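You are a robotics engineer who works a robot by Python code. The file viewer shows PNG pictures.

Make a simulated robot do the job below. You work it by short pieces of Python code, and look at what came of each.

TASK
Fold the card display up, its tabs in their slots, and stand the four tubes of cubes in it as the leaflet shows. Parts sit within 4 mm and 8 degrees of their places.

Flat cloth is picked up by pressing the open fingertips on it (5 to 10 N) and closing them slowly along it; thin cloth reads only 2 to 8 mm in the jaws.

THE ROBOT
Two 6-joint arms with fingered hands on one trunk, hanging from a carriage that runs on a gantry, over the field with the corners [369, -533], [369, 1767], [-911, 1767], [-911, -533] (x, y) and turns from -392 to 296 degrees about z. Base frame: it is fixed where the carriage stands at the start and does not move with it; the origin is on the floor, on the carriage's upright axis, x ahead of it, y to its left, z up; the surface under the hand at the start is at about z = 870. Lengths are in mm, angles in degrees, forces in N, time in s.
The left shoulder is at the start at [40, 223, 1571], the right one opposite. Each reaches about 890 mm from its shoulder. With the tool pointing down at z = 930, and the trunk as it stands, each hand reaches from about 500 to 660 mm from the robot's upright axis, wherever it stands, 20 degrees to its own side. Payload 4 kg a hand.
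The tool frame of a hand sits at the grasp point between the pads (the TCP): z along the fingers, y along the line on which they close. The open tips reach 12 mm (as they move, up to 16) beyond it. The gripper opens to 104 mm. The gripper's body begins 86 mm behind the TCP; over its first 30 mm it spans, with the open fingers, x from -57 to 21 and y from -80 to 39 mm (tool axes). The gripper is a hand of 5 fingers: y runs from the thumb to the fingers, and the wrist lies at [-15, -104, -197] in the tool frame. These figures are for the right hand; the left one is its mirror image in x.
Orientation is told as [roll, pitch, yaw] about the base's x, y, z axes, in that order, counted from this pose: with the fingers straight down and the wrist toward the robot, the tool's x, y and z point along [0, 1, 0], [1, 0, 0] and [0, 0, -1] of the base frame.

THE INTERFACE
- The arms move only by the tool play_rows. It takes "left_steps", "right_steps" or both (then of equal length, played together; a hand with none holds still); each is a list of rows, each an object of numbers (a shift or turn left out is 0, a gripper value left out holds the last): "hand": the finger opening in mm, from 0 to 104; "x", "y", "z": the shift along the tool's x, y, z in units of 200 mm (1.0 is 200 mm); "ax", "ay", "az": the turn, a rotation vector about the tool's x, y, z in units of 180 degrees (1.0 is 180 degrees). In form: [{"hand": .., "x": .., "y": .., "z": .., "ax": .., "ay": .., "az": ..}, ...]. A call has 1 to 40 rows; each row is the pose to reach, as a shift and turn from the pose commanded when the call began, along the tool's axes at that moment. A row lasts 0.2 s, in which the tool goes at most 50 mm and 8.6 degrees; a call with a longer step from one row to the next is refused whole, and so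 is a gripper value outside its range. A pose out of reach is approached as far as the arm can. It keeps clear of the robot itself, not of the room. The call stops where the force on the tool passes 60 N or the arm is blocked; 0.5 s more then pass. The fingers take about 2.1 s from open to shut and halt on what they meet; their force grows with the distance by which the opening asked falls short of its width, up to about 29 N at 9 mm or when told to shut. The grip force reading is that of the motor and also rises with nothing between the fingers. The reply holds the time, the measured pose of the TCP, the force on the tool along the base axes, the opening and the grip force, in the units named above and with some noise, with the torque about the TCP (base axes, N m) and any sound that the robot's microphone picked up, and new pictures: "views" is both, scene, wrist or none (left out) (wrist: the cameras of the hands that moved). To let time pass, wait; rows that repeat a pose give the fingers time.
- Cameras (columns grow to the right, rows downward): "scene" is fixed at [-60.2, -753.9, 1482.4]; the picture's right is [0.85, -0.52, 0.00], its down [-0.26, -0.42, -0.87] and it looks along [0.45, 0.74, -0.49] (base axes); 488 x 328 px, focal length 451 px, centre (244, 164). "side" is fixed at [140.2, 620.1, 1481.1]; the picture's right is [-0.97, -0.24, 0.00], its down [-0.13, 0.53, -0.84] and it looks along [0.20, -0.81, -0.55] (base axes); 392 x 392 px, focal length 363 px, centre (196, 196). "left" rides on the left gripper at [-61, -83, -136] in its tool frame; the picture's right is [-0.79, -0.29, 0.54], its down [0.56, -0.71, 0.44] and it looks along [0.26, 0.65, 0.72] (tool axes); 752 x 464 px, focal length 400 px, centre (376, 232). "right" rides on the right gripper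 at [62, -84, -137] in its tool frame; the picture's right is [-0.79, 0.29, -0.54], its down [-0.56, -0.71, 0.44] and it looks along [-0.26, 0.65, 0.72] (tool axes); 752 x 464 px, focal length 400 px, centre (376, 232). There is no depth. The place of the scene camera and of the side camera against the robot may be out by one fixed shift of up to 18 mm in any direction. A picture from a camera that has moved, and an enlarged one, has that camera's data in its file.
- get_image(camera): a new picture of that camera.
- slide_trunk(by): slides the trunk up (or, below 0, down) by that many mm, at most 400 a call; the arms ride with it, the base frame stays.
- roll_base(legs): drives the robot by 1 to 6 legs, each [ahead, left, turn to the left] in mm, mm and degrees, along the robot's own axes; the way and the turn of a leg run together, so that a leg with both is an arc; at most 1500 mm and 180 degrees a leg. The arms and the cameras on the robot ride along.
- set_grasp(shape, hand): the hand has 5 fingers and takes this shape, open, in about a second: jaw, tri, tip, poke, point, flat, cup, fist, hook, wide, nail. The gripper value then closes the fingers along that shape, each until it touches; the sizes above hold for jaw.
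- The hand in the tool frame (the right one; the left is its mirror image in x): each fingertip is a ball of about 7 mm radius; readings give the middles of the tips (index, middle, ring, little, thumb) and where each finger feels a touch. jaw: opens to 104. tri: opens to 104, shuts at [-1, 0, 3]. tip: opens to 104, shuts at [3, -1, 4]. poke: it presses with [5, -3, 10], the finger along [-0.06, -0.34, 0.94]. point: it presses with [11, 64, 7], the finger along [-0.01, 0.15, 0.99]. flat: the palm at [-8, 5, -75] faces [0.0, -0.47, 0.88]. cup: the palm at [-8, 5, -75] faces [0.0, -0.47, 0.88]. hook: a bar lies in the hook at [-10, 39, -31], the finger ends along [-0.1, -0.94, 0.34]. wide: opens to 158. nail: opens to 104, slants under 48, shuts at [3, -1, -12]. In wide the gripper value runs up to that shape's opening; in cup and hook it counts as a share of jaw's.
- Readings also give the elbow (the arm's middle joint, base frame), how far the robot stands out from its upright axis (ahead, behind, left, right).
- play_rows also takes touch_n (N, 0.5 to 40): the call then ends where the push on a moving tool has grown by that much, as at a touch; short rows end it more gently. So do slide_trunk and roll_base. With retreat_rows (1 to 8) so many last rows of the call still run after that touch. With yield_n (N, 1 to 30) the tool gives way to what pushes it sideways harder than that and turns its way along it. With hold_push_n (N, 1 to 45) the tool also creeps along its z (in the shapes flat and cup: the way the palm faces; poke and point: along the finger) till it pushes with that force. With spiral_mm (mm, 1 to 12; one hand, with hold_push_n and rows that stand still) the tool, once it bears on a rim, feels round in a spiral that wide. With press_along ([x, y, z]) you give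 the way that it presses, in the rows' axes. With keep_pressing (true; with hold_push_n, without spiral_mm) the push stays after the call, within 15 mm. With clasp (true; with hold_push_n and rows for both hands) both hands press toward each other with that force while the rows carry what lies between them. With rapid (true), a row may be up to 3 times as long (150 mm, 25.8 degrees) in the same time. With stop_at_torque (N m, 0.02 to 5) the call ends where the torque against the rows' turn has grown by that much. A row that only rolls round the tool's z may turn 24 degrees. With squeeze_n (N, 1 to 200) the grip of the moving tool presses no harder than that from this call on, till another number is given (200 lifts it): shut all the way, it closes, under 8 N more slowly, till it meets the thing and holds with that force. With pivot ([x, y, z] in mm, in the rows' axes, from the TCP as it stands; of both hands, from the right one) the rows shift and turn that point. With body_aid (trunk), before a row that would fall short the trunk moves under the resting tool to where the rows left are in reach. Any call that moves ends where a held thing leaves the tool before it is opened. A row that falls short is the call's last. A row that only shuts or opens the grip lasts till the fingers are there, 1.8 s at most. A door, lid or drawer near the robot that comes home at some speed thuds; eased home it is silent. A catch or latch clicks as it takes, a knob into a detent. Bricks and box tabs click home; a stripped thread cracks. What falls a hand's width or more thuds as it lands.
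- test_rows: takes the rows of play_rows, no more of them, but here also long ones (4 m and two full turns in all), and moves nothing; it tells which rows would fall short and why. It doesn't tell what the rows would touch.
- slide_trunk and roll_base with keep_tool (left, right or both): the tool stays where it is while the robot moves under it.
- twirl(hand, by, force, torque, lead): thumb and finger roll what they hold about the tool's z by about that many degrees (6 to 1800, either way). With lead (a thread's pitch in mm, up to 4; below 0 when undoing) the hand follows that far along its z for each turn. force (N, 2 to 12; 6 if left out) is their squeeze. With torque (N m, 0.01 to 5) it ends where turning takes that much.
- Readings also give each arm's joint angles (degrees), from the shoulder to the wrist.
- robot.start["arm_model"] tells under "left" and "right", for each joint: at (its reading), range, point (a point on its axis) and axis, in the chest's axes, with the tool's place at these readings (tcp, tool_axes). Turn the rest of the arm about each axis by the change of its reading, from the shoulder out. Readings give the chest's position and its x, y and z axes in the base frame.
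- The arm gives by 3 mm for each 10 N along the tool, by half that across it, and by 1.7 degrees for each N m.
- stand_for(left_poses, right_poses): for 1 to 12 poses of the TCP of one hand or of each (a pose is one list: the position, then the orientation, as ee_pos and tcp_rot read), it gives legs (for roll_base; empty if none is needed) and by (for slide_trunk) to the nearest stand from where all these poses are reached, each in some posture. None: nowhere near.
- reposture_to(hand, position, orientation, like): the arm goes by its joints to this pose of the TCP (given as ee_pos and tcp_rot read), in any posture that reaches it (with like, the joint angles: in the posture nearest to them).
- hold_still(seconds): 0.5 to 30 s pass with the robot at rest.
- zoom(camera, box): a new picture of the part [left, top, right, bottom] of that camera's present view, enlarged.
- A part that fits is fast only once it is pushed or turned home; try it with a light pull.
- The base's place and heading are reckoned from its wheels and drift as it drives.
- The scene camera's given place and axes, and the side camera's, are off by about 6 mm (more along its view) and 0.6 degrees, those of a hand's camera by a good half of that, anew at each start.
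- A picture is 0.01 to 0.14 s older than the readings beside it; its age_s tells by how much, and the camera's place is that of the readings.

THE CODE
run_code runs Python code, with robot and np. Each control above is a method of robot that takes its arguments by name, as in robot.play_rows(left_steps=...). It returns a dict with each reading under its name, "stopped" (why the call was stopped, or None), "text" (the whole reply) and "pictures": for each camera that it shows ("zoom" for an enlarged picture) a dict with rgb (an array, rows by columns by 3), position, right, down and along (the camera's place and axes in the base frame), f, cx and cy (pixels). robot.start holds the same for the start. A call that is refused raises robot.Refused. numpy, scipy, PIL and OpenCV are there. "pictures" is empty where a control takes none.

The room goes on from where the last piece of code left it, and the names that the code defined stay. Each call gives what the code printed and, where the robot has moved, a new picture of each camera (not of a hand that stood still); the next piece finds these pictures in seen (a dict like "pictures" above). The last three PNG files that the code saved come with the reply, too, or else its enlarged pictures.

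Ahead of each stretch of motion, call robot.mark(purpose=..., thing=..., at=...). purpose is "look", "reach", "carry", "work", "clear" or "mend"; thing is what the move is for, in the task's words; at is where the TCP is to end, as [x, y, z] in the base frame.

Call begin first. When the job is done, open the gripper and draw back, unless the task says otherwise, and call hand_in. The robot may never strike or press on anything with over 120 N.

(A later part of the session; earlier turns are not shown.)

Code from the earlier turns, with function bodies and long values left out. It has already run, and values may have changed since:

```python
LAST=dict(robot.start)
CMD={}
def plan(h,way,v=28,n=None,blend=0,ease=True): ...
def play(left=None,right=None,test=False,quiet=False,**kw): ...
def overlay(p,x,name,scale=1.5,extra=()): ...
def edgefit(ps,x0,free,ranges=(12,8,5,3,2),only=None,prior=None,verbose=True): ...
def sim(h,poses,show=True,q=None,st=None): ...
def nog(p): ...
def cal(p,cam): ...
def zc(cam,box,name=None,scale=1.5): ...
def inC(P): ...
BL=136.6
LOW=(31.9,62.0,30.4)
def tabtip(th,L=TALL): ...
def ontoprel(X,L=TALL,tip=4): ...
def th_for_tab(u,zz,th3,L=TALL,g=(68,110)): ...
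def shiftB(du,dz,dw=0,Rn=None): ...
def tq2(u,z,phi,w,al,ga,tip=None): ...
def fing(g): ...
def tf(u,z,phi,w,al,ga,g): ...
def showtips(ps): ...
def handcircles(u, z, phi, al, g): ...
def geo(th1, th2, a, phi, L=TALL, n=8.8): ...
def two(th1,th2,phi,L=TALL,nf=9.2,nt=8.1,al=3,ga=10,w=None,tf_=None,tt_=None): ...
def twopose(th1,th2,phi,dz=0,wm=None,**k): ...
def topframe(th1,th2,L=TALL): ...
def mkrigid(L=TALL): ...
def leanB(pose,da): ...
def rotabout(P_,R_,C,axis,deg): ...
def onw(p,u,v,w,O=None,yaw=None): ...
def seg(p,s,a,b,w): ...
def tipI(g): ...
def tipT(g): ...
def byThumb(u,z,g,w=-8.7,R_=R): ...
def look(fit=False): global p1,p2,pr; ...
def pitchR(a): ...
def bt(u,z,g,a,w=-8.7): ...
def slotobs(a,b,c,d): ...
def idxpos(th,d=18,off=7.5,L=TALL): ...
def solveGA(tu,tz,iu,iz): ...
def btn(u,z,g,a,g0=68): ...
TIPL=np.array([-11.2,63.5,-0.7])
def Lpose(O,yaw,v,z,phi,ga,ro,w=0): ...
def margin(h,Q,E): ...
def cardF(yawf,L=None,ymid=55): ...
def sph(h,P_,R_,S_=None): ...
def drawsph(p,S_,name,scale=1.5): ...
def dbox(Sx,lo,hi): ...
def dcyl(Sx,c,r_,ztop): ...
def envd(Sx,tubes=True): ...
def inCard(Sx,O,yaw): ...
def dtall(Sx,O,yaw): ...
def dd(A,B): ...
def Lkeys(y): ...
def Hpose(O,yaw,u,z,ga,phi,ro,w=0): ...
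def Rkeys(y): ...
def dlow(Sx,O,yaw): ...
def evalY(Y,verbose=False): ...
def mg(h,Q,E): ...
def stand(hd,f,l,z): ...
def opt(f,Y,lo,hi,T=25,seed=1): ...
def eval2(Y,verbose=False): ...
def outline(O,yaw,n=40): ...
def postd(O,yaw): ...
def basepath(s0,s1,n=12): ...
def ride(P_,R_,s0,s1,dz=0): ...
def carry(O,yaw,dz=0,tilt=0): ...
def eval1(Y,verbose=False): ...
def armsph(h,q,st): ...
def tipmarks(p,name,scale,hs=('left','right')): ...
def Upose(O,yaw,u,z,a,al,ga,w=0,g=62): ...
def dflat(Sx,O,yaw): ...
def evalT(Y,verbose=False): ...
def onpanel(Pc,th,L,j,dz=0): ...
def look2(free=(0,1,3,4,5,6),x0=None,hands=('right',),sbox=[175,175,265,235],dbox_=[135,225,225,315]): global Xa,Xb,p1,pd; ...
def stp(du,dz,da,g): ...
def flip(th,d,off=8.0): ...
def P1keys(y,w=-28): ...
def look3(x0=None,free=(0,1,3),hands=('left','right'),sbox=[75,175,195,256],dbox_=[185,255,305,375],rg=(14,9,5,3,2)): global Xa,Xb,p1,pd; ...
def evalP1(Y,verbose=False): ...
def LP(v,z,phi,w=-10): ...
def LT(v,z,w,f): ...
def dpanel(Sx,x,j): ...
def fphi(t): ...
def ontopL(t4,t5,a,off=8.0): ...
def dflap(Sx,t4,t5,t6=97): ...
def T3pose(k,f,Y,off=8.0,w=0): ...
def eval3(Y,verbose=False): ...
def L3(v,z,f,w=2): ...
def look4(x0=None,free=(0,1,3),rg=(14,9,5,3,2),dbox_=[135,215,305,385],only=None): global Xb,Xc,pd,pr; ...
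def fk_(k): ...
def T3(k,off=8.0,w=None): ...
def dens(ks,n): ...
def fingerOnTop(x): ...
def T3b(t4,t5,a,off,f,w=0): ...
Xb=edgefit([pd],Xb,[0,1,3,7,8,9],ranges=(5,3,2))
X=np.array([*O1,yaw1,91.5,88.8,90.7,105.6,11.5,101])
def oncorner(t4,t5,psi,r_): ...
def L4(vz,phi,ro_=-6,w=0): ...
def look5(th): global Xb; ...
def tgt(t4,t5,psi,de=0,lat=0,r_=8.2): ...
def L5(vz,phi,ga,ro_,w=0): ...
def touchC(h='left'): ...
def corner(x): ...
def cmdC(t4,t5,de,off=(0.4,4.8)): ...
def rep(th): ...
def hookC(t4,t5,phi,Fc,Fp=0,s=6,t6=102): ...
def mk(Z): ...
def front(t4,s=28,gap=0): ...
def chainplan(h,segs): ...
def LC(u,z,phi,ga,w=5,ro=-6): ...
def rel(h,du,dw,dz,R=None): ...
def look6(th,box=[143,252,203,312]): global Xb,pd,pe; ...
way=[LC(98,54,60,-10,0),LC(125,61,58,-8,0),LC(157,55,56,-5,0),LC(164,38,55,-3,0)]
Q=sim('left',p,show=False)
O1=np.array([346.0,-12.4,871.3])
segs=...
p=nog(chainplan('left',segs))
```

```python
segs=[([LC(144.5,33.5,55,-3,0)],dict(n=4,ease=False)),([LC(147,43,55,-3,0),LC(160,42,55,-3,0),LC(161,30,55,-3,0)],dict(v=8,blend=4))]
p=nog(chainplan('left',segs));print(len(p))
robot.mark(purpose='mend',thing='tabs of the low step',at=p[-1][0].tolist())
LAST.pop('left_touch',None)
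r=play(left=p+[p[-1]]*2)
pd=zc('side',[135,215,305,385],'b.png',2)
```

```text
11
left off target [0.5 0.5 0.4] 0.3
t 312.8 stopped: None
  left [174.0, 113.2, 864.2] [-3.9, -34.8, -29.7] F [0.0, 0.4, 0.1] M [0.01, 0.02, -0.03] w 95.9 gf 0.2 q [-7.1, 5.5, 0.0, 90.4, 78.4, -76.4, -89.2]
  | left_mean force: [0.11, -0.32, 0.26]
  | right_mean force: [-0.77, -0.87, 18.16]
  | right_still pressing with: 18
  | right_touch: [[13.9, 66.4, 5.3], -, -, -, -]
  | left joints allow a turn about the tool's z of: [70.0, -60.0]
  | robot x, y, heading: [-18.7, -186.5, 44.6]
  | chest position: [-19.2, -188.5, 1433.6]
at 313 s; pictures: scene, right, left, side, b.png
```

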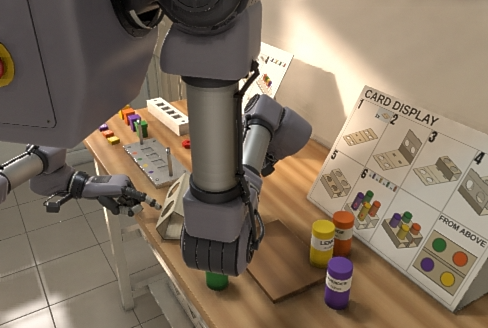

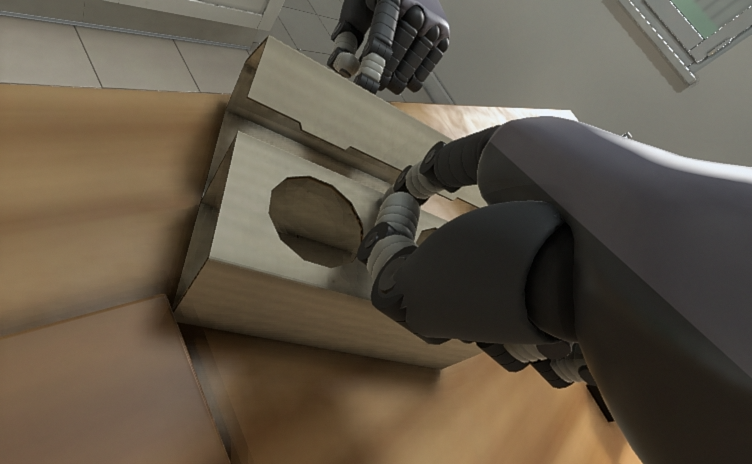

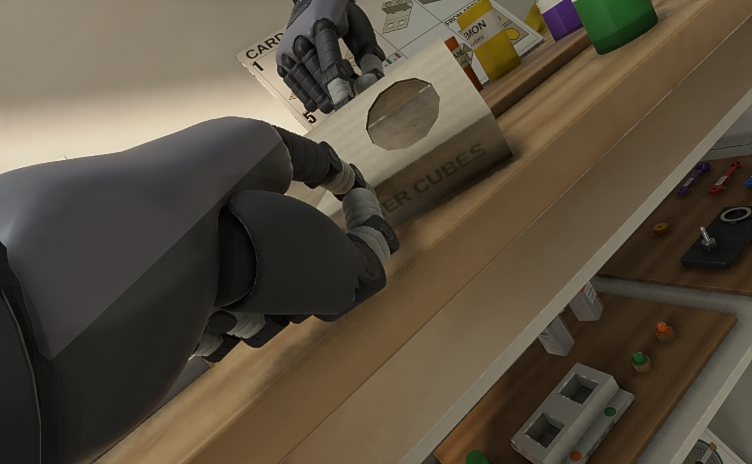

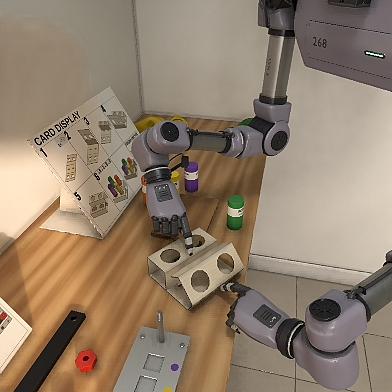

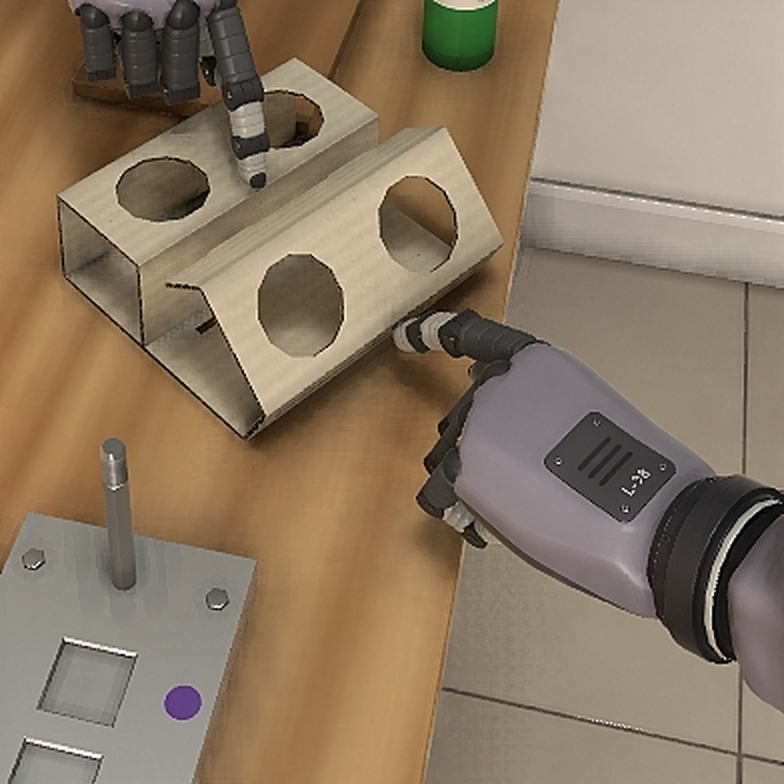

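```python
look6((62,70,83),box=[143,256,209,322]);print(LAST['left_fingertips'][0])
pr=cal(robot.get_image(camera='right')['pictures']['right'],'right');Xr=edgefit([pr],Xb+np.r_[2.4,.8,1.6,np.zeros(7)],[0,1,2,3,9],ranges=(10,6,3,2));overlay(pr,Xr,'r.png',1.4)
def landing(t4,t6):
    for t5 in np.arange(50,130,.05):
        tt=tabtip((t4,t5,t6),LOW)
        if tt[1]<1.5: return round(BL-tt[0],1)
for t6 in (83,86,88,90,92,94,96): print(t6,[(t4,landing(t4,t6)) for t4 in (86,88,90,92,94,96)])
```

```text
left [160.2  -1.1  29.7] F [-0.3  0.2  0.3]
right [56.9 -4.7 58.8] F [ 0.2  1.2 18.2]
fit [346.1, -12.7, 871.3, 146.1, 91.9, 88.8, 90.3, 63.7, 68.0, 83.1] n 495 inl 459
fit [346.0, -12.2, 871.3, 146.1, 91.6, 89.1, 89.8, 64.5, 67.1, 83.2] n 258 inl 231
(array([-5.8,  7.8]), np.float64(-1.1)) tab 81.8 56.1 [[136.6, 0.0], [150.3, 28.8], [109.2, 75.2], [84.2, 57.8]]
[-10.8, 63.7, 0.2]
fit [348.6, -11.9, 873.4, 146.1, 91.6, 89.1, 89.8, 64.5, 67.1, 83.9] n 278 inl 240
83 [(86, np.float64(71.4)), (88, np.float64(70.3)), (90, np.float64(69.2)), (92, np.float64(68.1)), (94, np.float64(67.0)), (96, np.float64(65.8))]
86 [(86, np.float64(73.1)), (88, np.float64(72.0)), (90, np.float64(70.9)), (92, np.float64(69.7)), (94, np.float64(68.6)), (96, np.float64(67.4))]
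88 [(86, np.float64(74.2)), (88, np.float64(73.1)), (90, np.float64(72.0)), (92, np.float64(70.8)), (94, np.float64(69.7)), (96, np.float64(68.5))]
90 [(86, np.float64(75.3)), (88, np.float64(74.2)), (90, np.float64(73.1)), (92, np.float64(72.0)), (94, np.float64(70.8)), (96, np.float64(69.7))]
92 [(86, np.float64(76.4)), (88, np.float64(75.3)), (90, np.float64(74.2)), (92, np.float64(73.1)), (94, np.float64(72.0)), (96, np.float64(70.8))]
94 [(86, np.float64(77.6)), (88, np.float64(76.5)), (90, np.float64(75.4)), (92, np.float64(74.3)), (94, np.float64(73.1)), (96, np.float64(72.0))]
96 [(86, np.float64(78.8)), (88, np.float64(77.7)), (90, np.float64(76.6)), (92, np.float64(75.5)), (94, np.float64(74.3)), (96, np.float64(73.2))]
at 313 s; pictures: b.png, e.png, r.png
```

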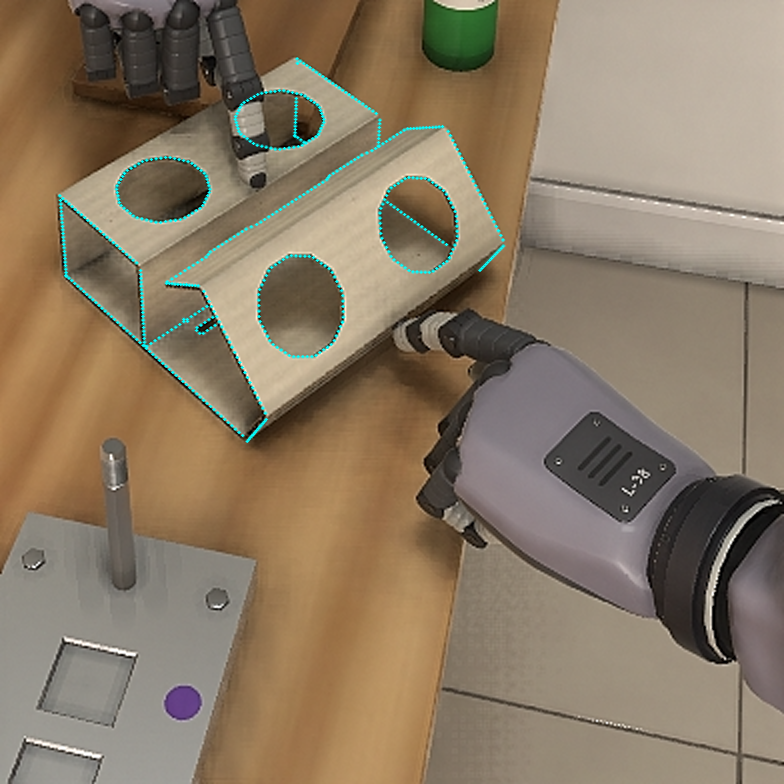

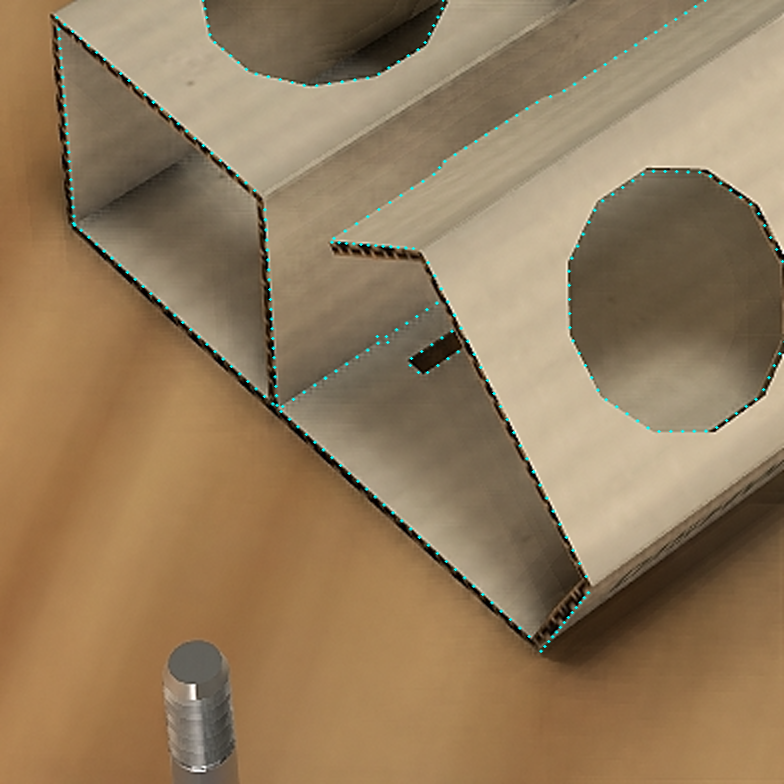

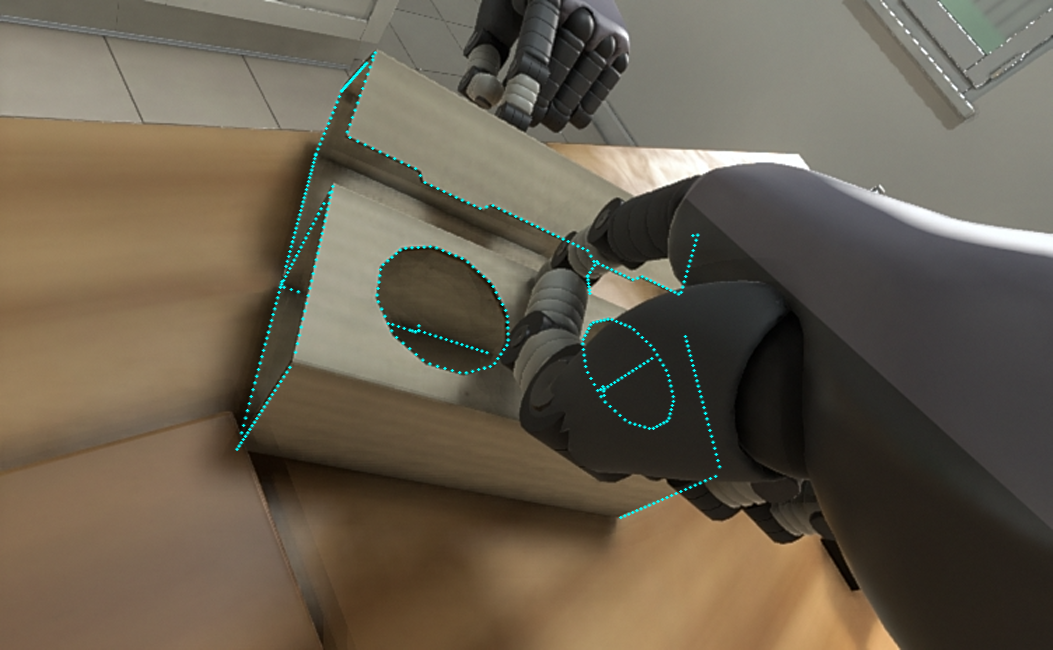

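```python
segs=[([LC(159,24,55,-3,0),LC(151,25.5,55,-3,0),LC(144.4,26,55,-3,0)],dict(v=3,blend=2))]
p=nog(chainplan('left',segs));print(len(p))
robot.mark(purpose='work',thing='low step of the card display',at=p[-1][0].tolist())
LAST.pop('left_touch',None)
r=play(left=p+[p[-1]]*3)
look6((89,66,89));print(LAST['left_fingertips'][0]);touchC()
```

```text
10
left off target [-1.3  4.1 -0.1] 0.3
t 315.9 stopped: None
  left [185.9, 107.5, 859.7] [-4.0, -34.6, -29.7] F [-4.1, 2.5, -2.4] M [0.01, 0.05, 0.04] w 95.9 gf 0.1 q [-6.3, 3.2, 0.0, 89.2, 76.0, -76.3, -89.6]
  | left_mean force: [-3.5, 3.42, -1.99]
  | left_touch: [[-6.8, 67.2, 6.4], -, -, -, -]
  | right_mean force: [0.69, -1.34, 18.97]
  | right_still pressing with: 18
  | right_touch: [[13.9, 64.9, 4.3], -, -, -, -]
  | left joints allow a turn about the tool's z of: [70.0, -60.0]
  | robot x, y, heading: [-18.7, -186.5, 44.6]
  | chest position: [-19.9, -187.7, 1433.2]
left [149.8  -1.8  23.4] F [ 4.8 -0.9 -2. ]
right [56.3 -4.4 59.5] F [-1.3  0.7 19. ]
fit [346.0, -12.4, 871.3, 146.0, 91.7, 88.9, 90.3, 81.9, 66.6, 83.6] n 461 inl 434
fit [346.0, -12.4, 871.3, 146.0, 91.7, 88.9, 90.3, 81.9, 66.6, 83.6] n 246 inl 228
(array([-11.7,  -2.4]), np.float64(-1.8)) tab 67.8 37.7 [[136.6, 0.0], [141.1, 31.6], [88.3, 64.0], [69.6, 40.0]]
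[-11.8, 60.4, 0.0]
touch [-6.8, 67.2, 6.4] tip [-11.8, 60.4, 0.0]
 in card [140.7  -7.1  21.7]
at 316 s; pictures: scene, right, left, side, b.png, e.png
```

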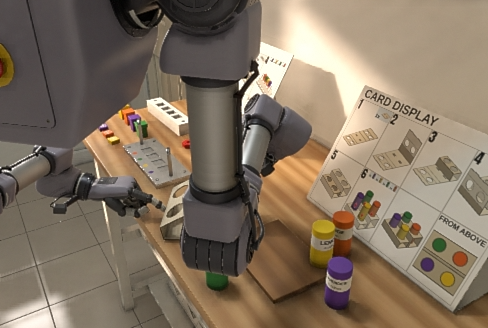

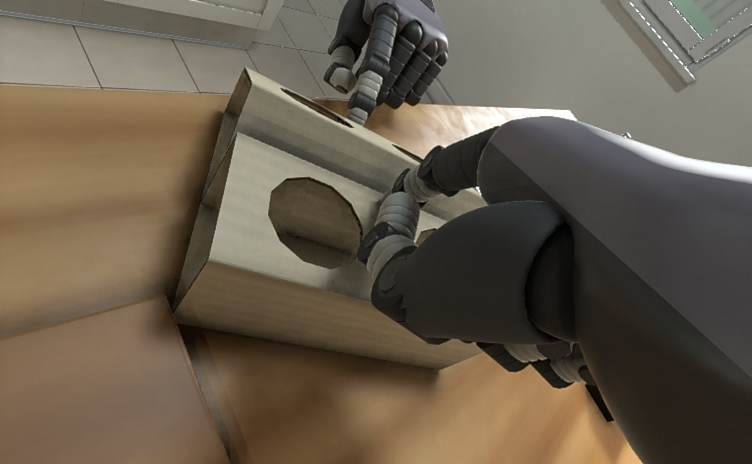

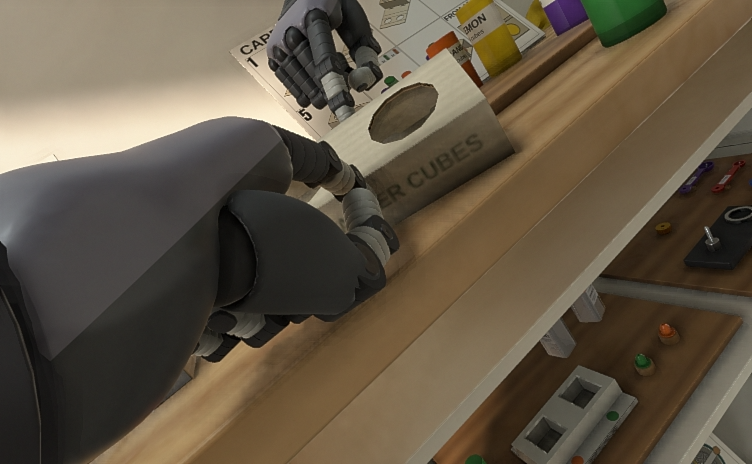

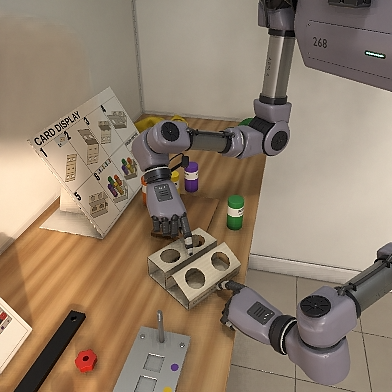

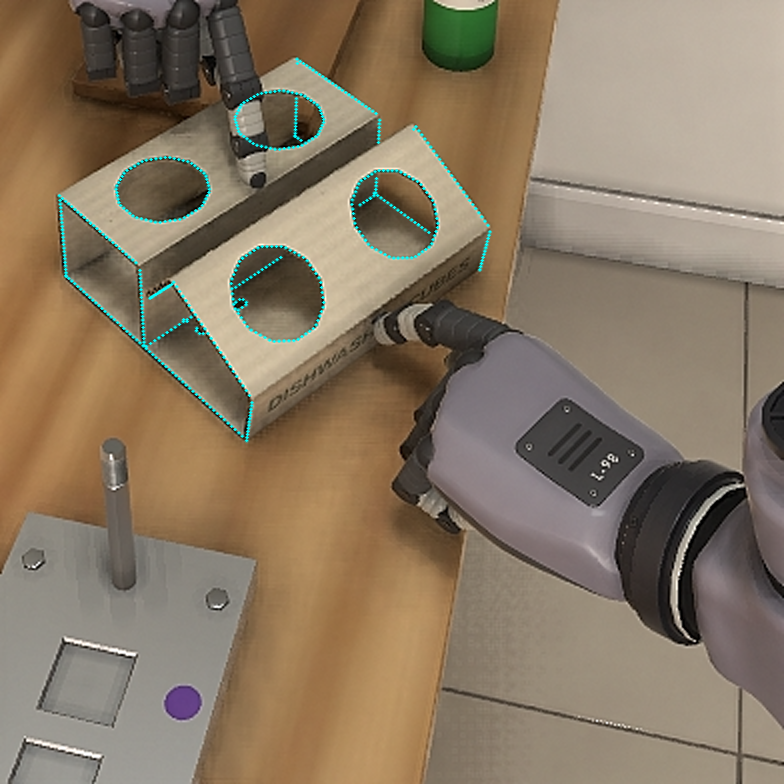

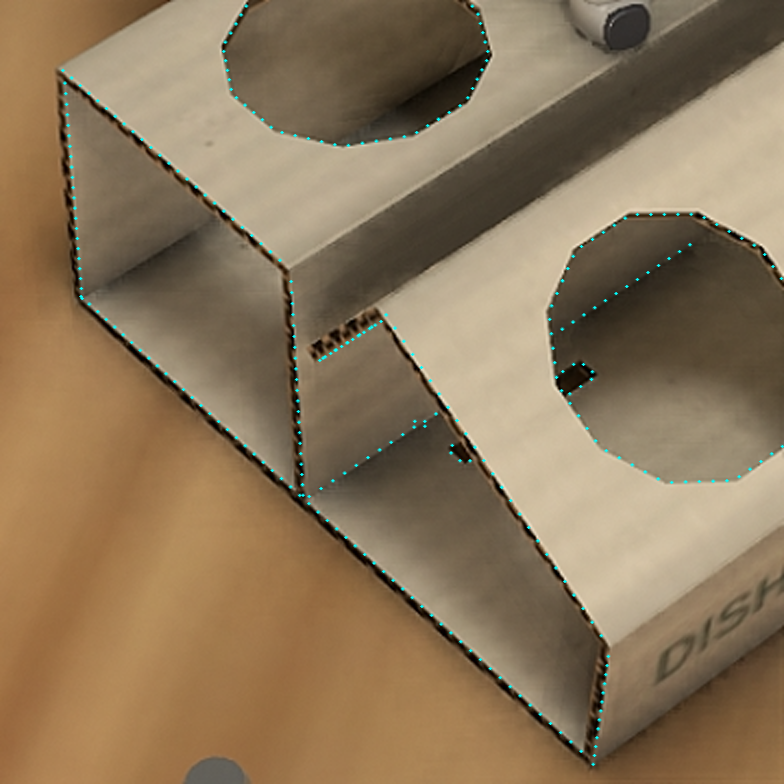

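```python
p=nog(plan('left',[rel('left',-3.5,0,.5)],n=3,ease=False))
LAST.pop('left_touch',None)
r=play(left=p+[p[-1]]*3)
look6((89,66,89));print(LAST['left_fingertips'][0]);touchC()
```

```text
left off target [-3.4  3.6  0.2] 0.3
t 317.6 stopped: None
  left [186.7, 105.1, 860.5] [-4.0, -34.6, -29.7] F [-5.2, 4.2, -3.1] M [-0.06, -0.08, 0.0] w 0.0 gf 0.1 q [-6.4, 2.8, 0.0, 89.4, 75.6, -76.3, -89.5]
  | left_mean force: [-4.88, 4.34, -2.68]
  | left_touch: [[-8.2, 68.9, 5.4], -, -, -, -]
  | right_mean force: [1.22, -1.82, 18.19]
  | right_still pressing with: 18
  | right_touch: [[14.2, 64.5, 5.3], -, -, -, -]
  | left joints allow a turn about the tool's z of: [70.0, -60.0]
  | robot x, y, heading: [-18.8, -186.5, 44.6]
  | chest position: [-20.0, -187.6, 1433.2]
left [146.5  -1.8  24.9] F [ 6.5 -0.9 -2.7]
right [56.1 -4.2 59.2] F [-2.   0.8 18.2]
fit [346.2, -12.6, 871.3, 146.1, 91.7, 89.0, 90.3, 95.1, 52.1, 90.5] n 462 inl 430
fit [346.2, -12.3, 871.3, 146.1, 91.8, 88.9, 90.1, 95.6, 51.4, 91.3] n 253 inl 205
(array([-14.7,   1.4]), np.float64(-1.8)) tab 64.0 37.1 [[136.6, 0.0], [133.5, 31.7], [81.5, 65.5], [65.5, 39.7]]
[-10.4, 62.0, 0.1]
touch [-8.2, 68.9, 5.4] tip [-10.4, 62.0, 0.1]
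 in card [137.8  -4.3  24.4]
at 318 s; pictures: scene, left, side, b.png, e.png
```

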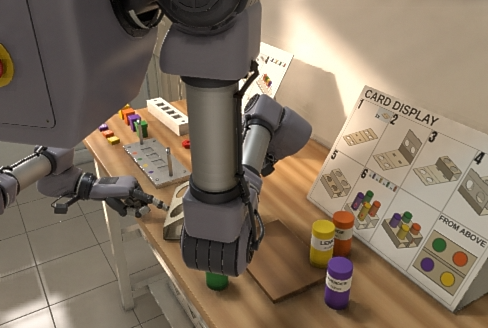

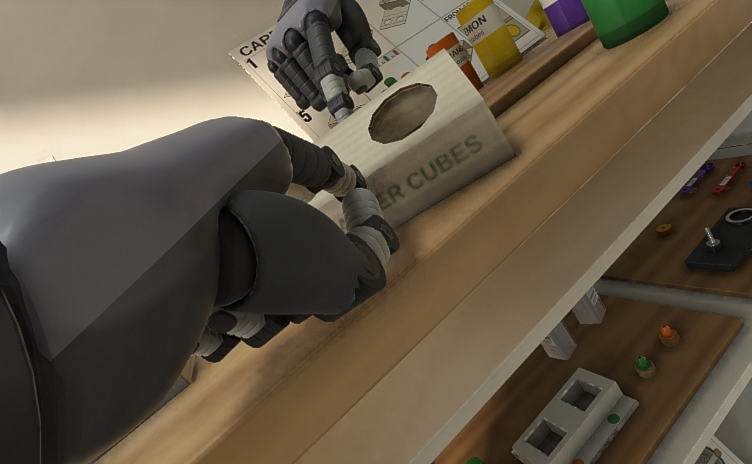

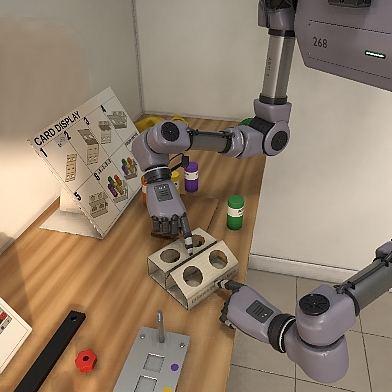

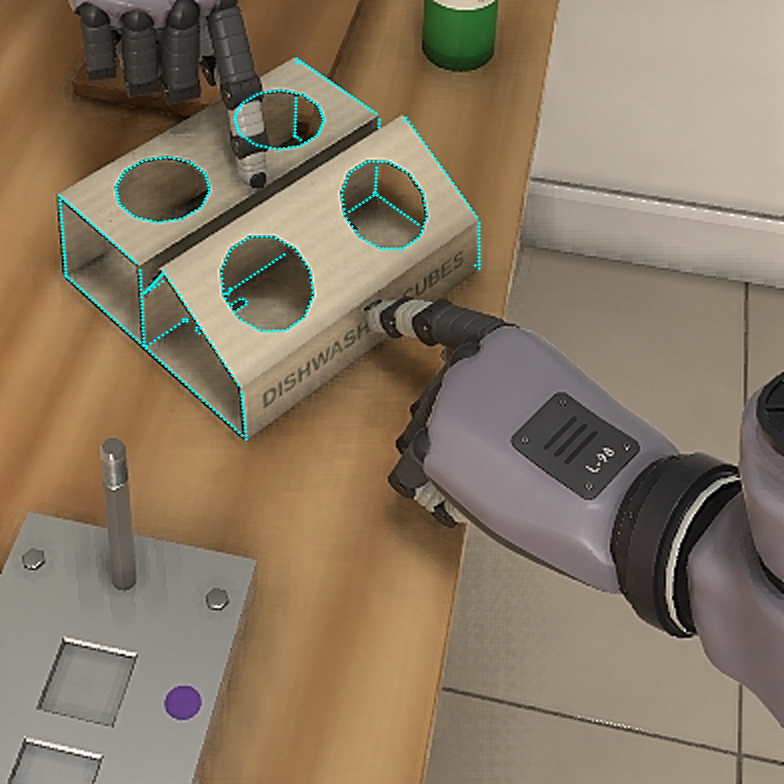

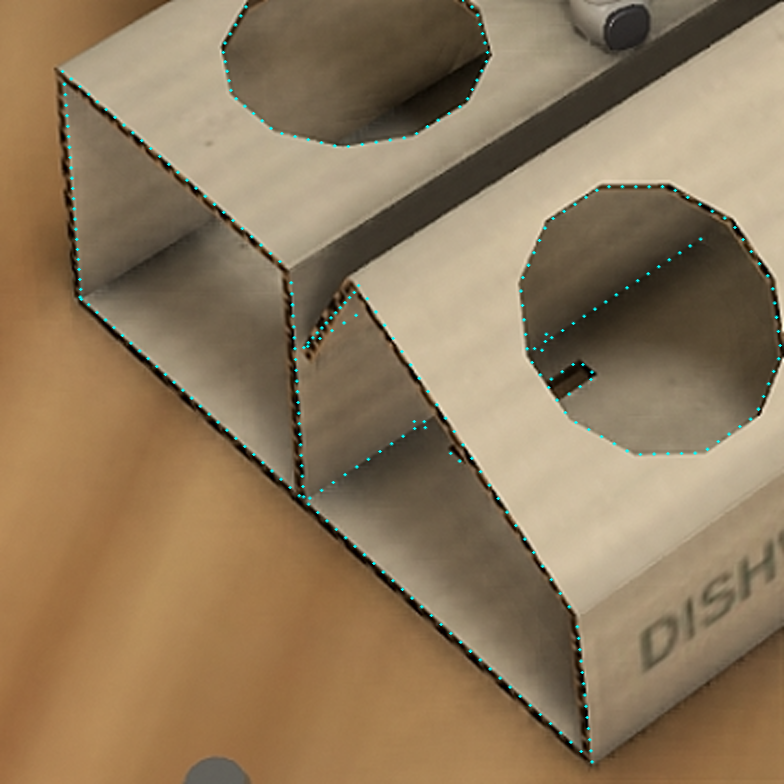

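```python
O1=np.array([346.2,-12.4,871.3]);yaw1=146.05;X[:2]=O1[:2];X[3]=yaw1
def LV(vz,dz=0,phi=55): return L5(np.array(vz)+[0,dz],phi,-3,-6,1)
segs=[([LC(147,29,55,-3,1),LC(146,44,55,-3,1),LC(131,52,55,-3,1),LV(ontopL(95.5,53,19,9.5))],dict(v=8,blend=5)),([LV(ontopL(95.5,62,18,6.3)),LV(ontopL(95.5,74,17,5.6))],dict(v=2.5))]
p=nog(chainplan('left',segs));print(len(p),np.array([inC(x[0]+x[1]@TIPL) for x in p]).round(1)[:,[0,2]].T)
print([round(float(dflap(sph('left',x[0],x[1]),95.5,56,96).min()),1) for x in p])
robot.mark(purpose='work',thing='low step of the card display',at=p[-1][0].tolist())
LAST.pop('left_touch',None)
r=play(left=p+[p[-1]]*3)
look6((95,74,96));print(LAST['left_fingertips'][0]);touchC();print(landing(Xb[7],Xb[9]))
```

```text
15 [[142.9 145.8 146.4 143.3 136.1 128.6 123.9 122.3 122.  121.4 120.2 119.2 118.4 118.  117.8]
 [ 27.3  30.3  38.2  45.1  49.3  51.   50.2  49.8  49.3  48.1  46.1  44.1  42.   40.8  40.4]]
[0.9, 4.2, 6.5, 8.4, 8.4, 6.3, 3.3, 2.2, 1.7, 0.3, -2.0, -4.3, -6.5, -7.0, -7.0]
left off target [0.2 1.7 0.1] 0.4
t 322.6 stopped: None
  left [209.0, 89.3, 874.3] [-4.0, -35.1, -29.6] F [0.2, -0.9, 1.6] M [-0.06, -0.09, 0.0] w 96.1 gf 0.0 q [-6.7, -1.1, 0.0, 92.3, 71.5, -77.1, -87.0]
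  | left_mean force: [-0.22, 0.26, 1.29]
  | left_touch: [[-11.2, 61.6, 3.5], -, -, -, -]
  | right_mean force: [-0.01, -0.73, 17.61]
  | right_still pressing with: 18
  | right_touch: [[14.0, 66.1, 5.3], -, -, -, -]
  | left joints allow a turn about the tool's z of: [70.0, -40.0]
  | robot x, y, heading: [-18.7, -186.5, 44.6]
  | chest position: [-19.5, -187.9, 1433.2]
left [119.2   0.3  40.3] F [ 0.3 -0.1  1.3]
right [56.8 -3.8 59.1] F [-0.4  0.6 17.6]
fit [346.2, -12.6, 871.3, 146.0, 91.7, 89.1, 90.3, 96.6, 75.0, 98.2] n 446 inl 416
fit [346.1, -12.2, 871.3, 146.0, 91.6, 89.1, 89.7, 97.1, 74.4, 98.7] n 255 inl 225
(array([14.9,  6.5]), np.float64(0.4)) tab 71.4 7.5 [[136.6, 0.0], [132.7, 31.7], [71.4, 40.9], [71.4, 10.5]]
[-12.0, 62.9, -0.5]
touch [-11.2, 61.6, 3.5] tip [-12.0, 62.9, -0.5]
 in card [117.9  -0.3  36.2]
74.2
at 323 s; pictures: scene, right, left, side, b.png, e.png
```

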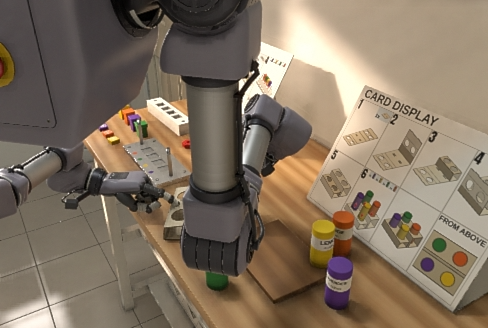

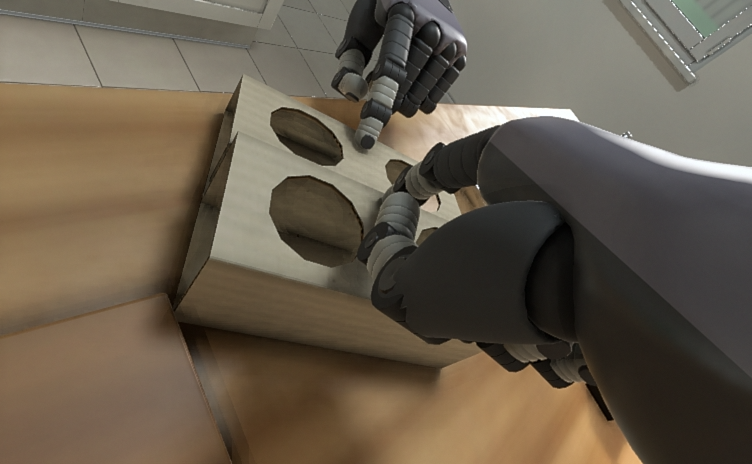

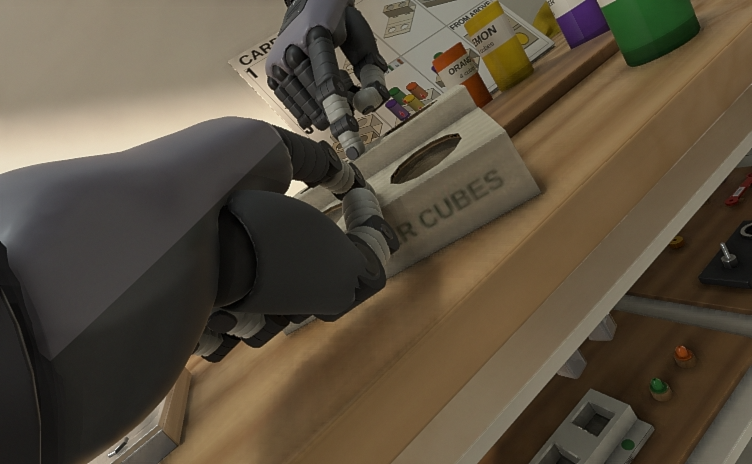

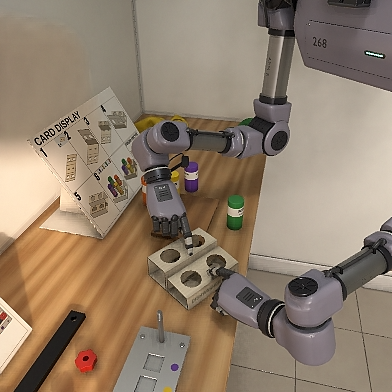

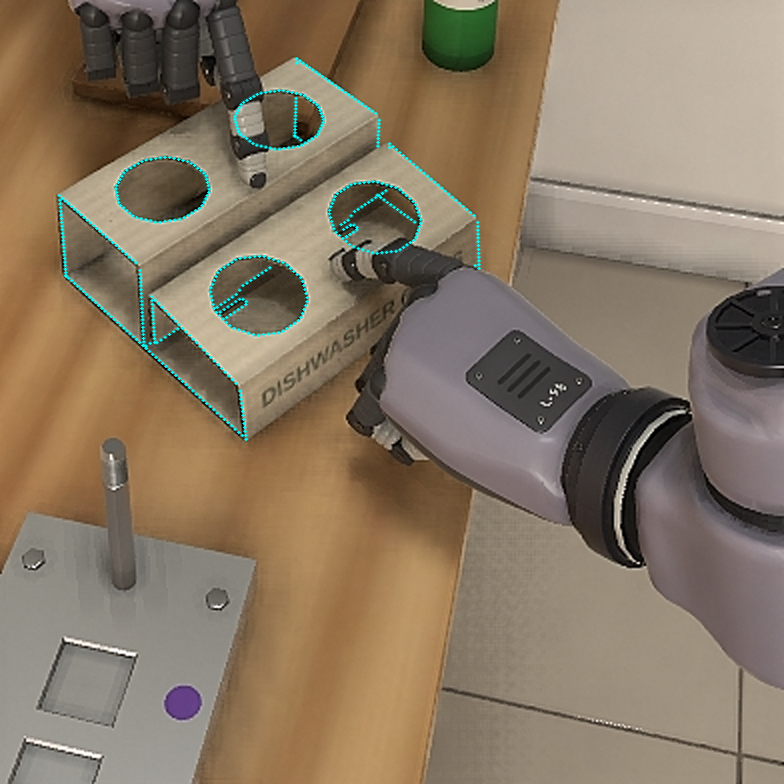

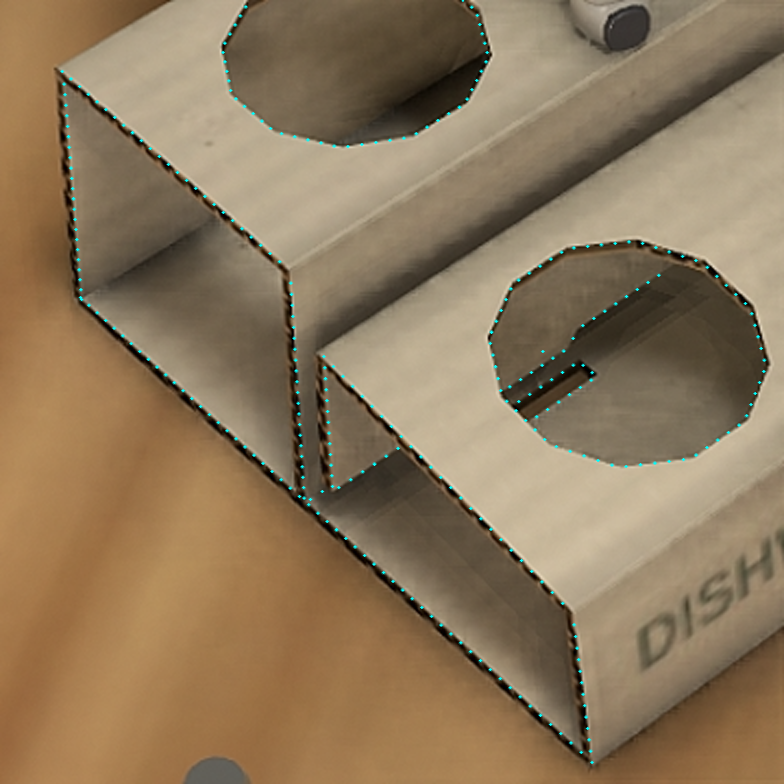

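```python
p=nog(plan('left',[rel('left',0,0,-6.5)],n=6,ease=False))
robot.mark(purpose='work',thing='tabs of the low step',at=p[-1][0].tolist())
LAST.pop('left_touch',None)
r=play(left=p+[p[-1]]*3)
look6((97,83,98));print(LAST['left_fingertips'][0]);touchC()
```

```text
left off target [-0.3  1.1  1.7] 0.5
t 324.9 stopped: None
  left [208.5, 88.7, 869.4] [-4.0, -35.3, -29.8] F [0.2, -0.4, 5.4] M [-0.21, -0.22, -0.03] w 0.1 gf 0.1 q [-6.2, -0.9, 0.0, 90.8, 72.3, -76.8, -88.2]
  | left_mean force: [-0.79, -0.35, 5.53]
  | left_touch: [[-11.1, 61.5, 1.5], -, -, -, -]
  | right_mean force: [-0.49, -1.03, 17.25]
  | right_still pressing with: 18
  | right_touch: [[14.1, 66.1, 5.5], -, -, -, -]
  | left joints allow a turn about the tool's z of: [70.0, -40.0]
  | robot x, y, heading: [-18.7, -186.5, 44.6]
  | chest position: [-19.5, -187.9, 1433.2]
  | heard: click, click
left [118.4   1.3  37.6] F [0.5 0.7 5.5]
right [56.6 -4.5 59.5] F [-0.2  1.1 17.2]
fit [346.2, -12.6, 871.3, 146.0, 91.8, 88.9, 90.3, 96.5, 82.3, 97.9] n 445 inl 409
fit [346.1, -12.3, 871.3, 146.0, 91.8, 88.9, 89.8, 96.5, 82.1, 98.2] n 249 inl 217
(array([14.9,  5.5]), np.float64(1.5)) tab 74.9 0.0 [[136.6, 0.0], [133.0, 31.7], [71.0, 33.2], [74.6, 3.0]]
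[-12.2, 64.9, -1.6]
touch [-11.1, 61.5, 1.5] tip [-12.2, 64.9, -1.6]
 in card [119.4   0.5  33. ]
at 325 s; pictures: scene, left, side, b.png, e.png
```

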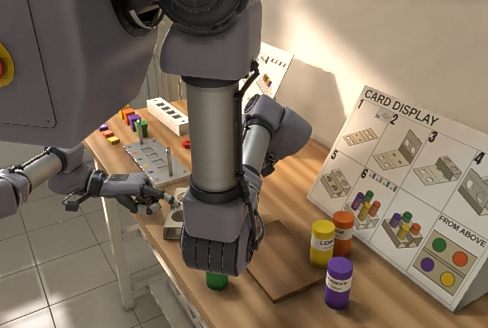

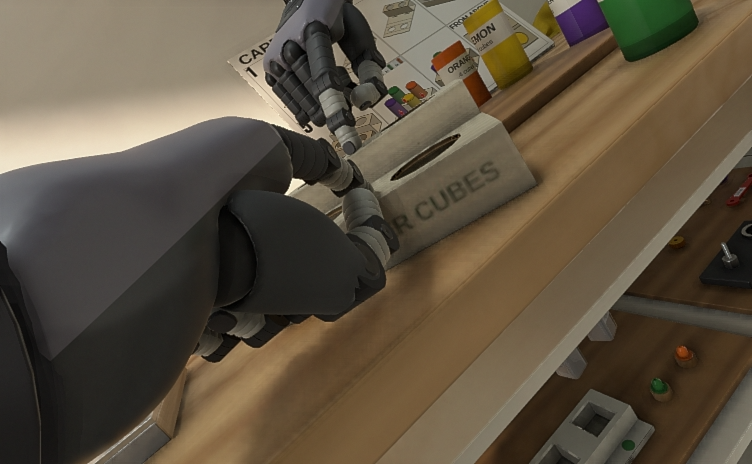

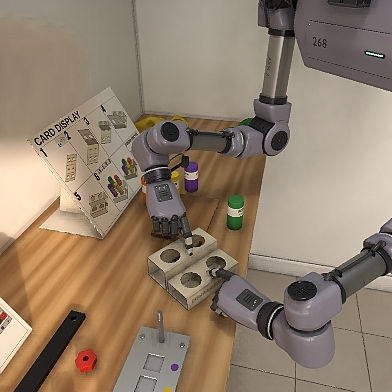

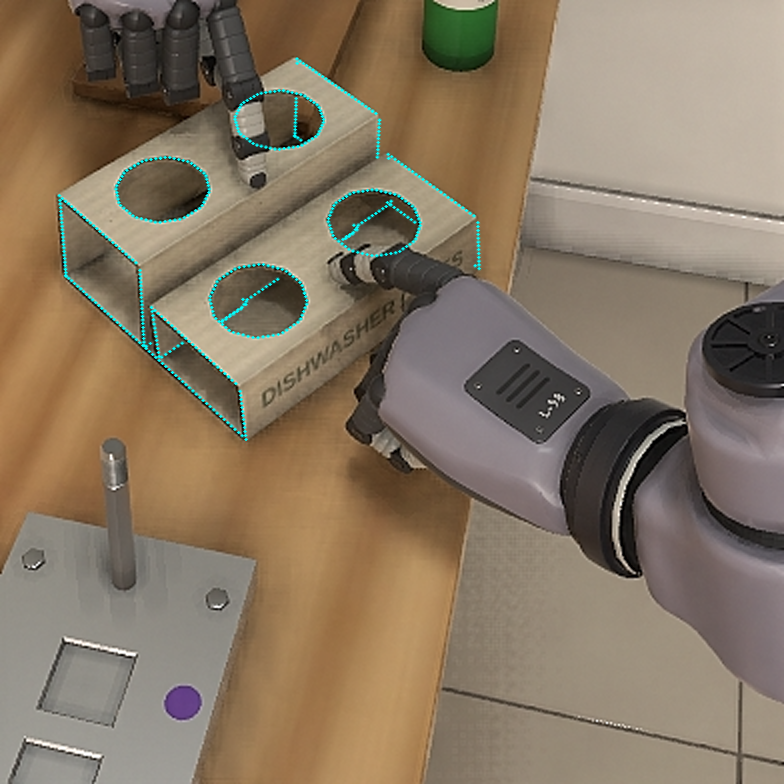

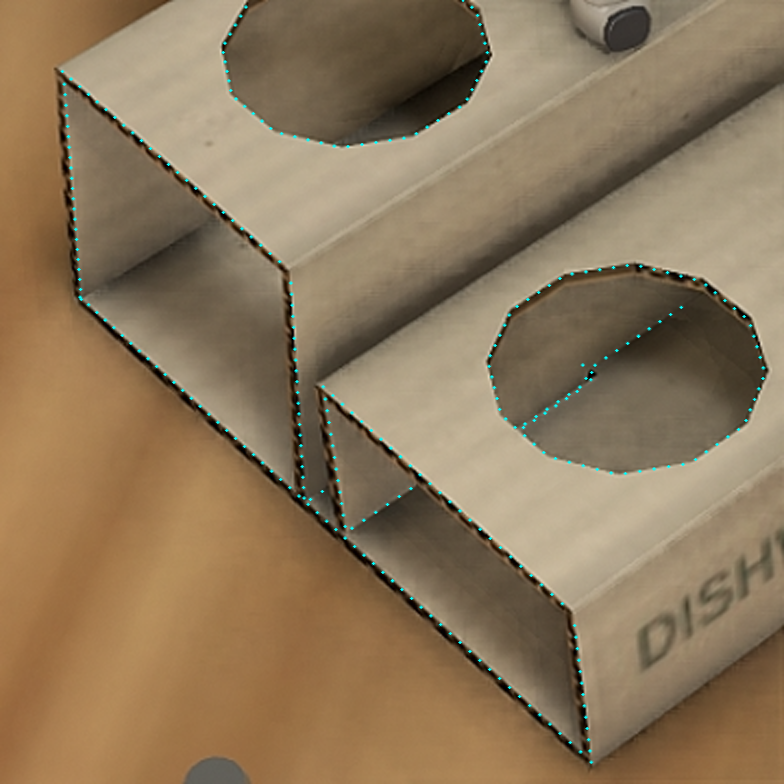

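```python
p=nog(plan('left',[rel('left',5,0,0)],n=6,ease=False))
robot.mark(purpose='work',thing='low step of the card display',at=p[-1][0].tolist())
LAST.pop('left_touch',None)
r=play(left=p+[p[-1]]*2)
look6((92,87,94));print(LAST['left_fingertips'][0]);touchC()
```

```text
left off target [ 3.5 -0.7  5. ] 0.8
t 327.0 stopped: None
  left [208.2, 89.7, 872.7] [-3.9, -35.5, -29.6] F [3.4, -2.4, 7.2] M [-0.19, -0.15, 0.05] w 0.1 gf 0.0 q [-6.5, -0.4, 0.0, 91.1, 72.9, -76.7, -88.1]
  | left_mean force: [4.09, -2.71, 7.03]
  | left_touch: [[-10.7, 61.4, 2.9], -, -, -, -]
  | right_mean force: [-1.1, -0.5, 17.18]
  | right_still pressing with: 18
  | right_touch: [[12.7, 65.8, 5.1], -, -, -, -]
  | left joints allow a turn about the tool's z of: [70.0, -50.0]
  | robot x, y, heading: [-18.7, -186.5, 44.6]
  | chest position: [-18.3, -188.8, 1434.3]
left [120.1   0.6  40.3] F [-4.9 -0.   7. ]
right [55.8 -2.  60.4] F [ 0.6  1.  17.2]
fit [346.2, -12.6, 871.3, 146.0, 91.8, 88.9, 90.3, 96.5, 82.5, 97.5] n 444 inl 411
fit [346.2, -12.3, 871.3, 146.0, 91.8, 88.8, 89.9, 96.5, 82.2, 98.0] n 249 inl 221
(array([13.3,  8.3]), np.float64(0.7)) tab 74.9 -0.1 [[136.6, 0.0], [133.0, 31.7], [71.0, 33.1], [74.6, 2.9]]
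[-12.2, 63.8, -1.4]
touch [-10.7, 61.4, 2.9] tip [-12.2, 63.8, -1.4]
 in card [119.6  -0.7  35.3]
at 327 s; pictures: scene, right, side, b.png, e.png
```

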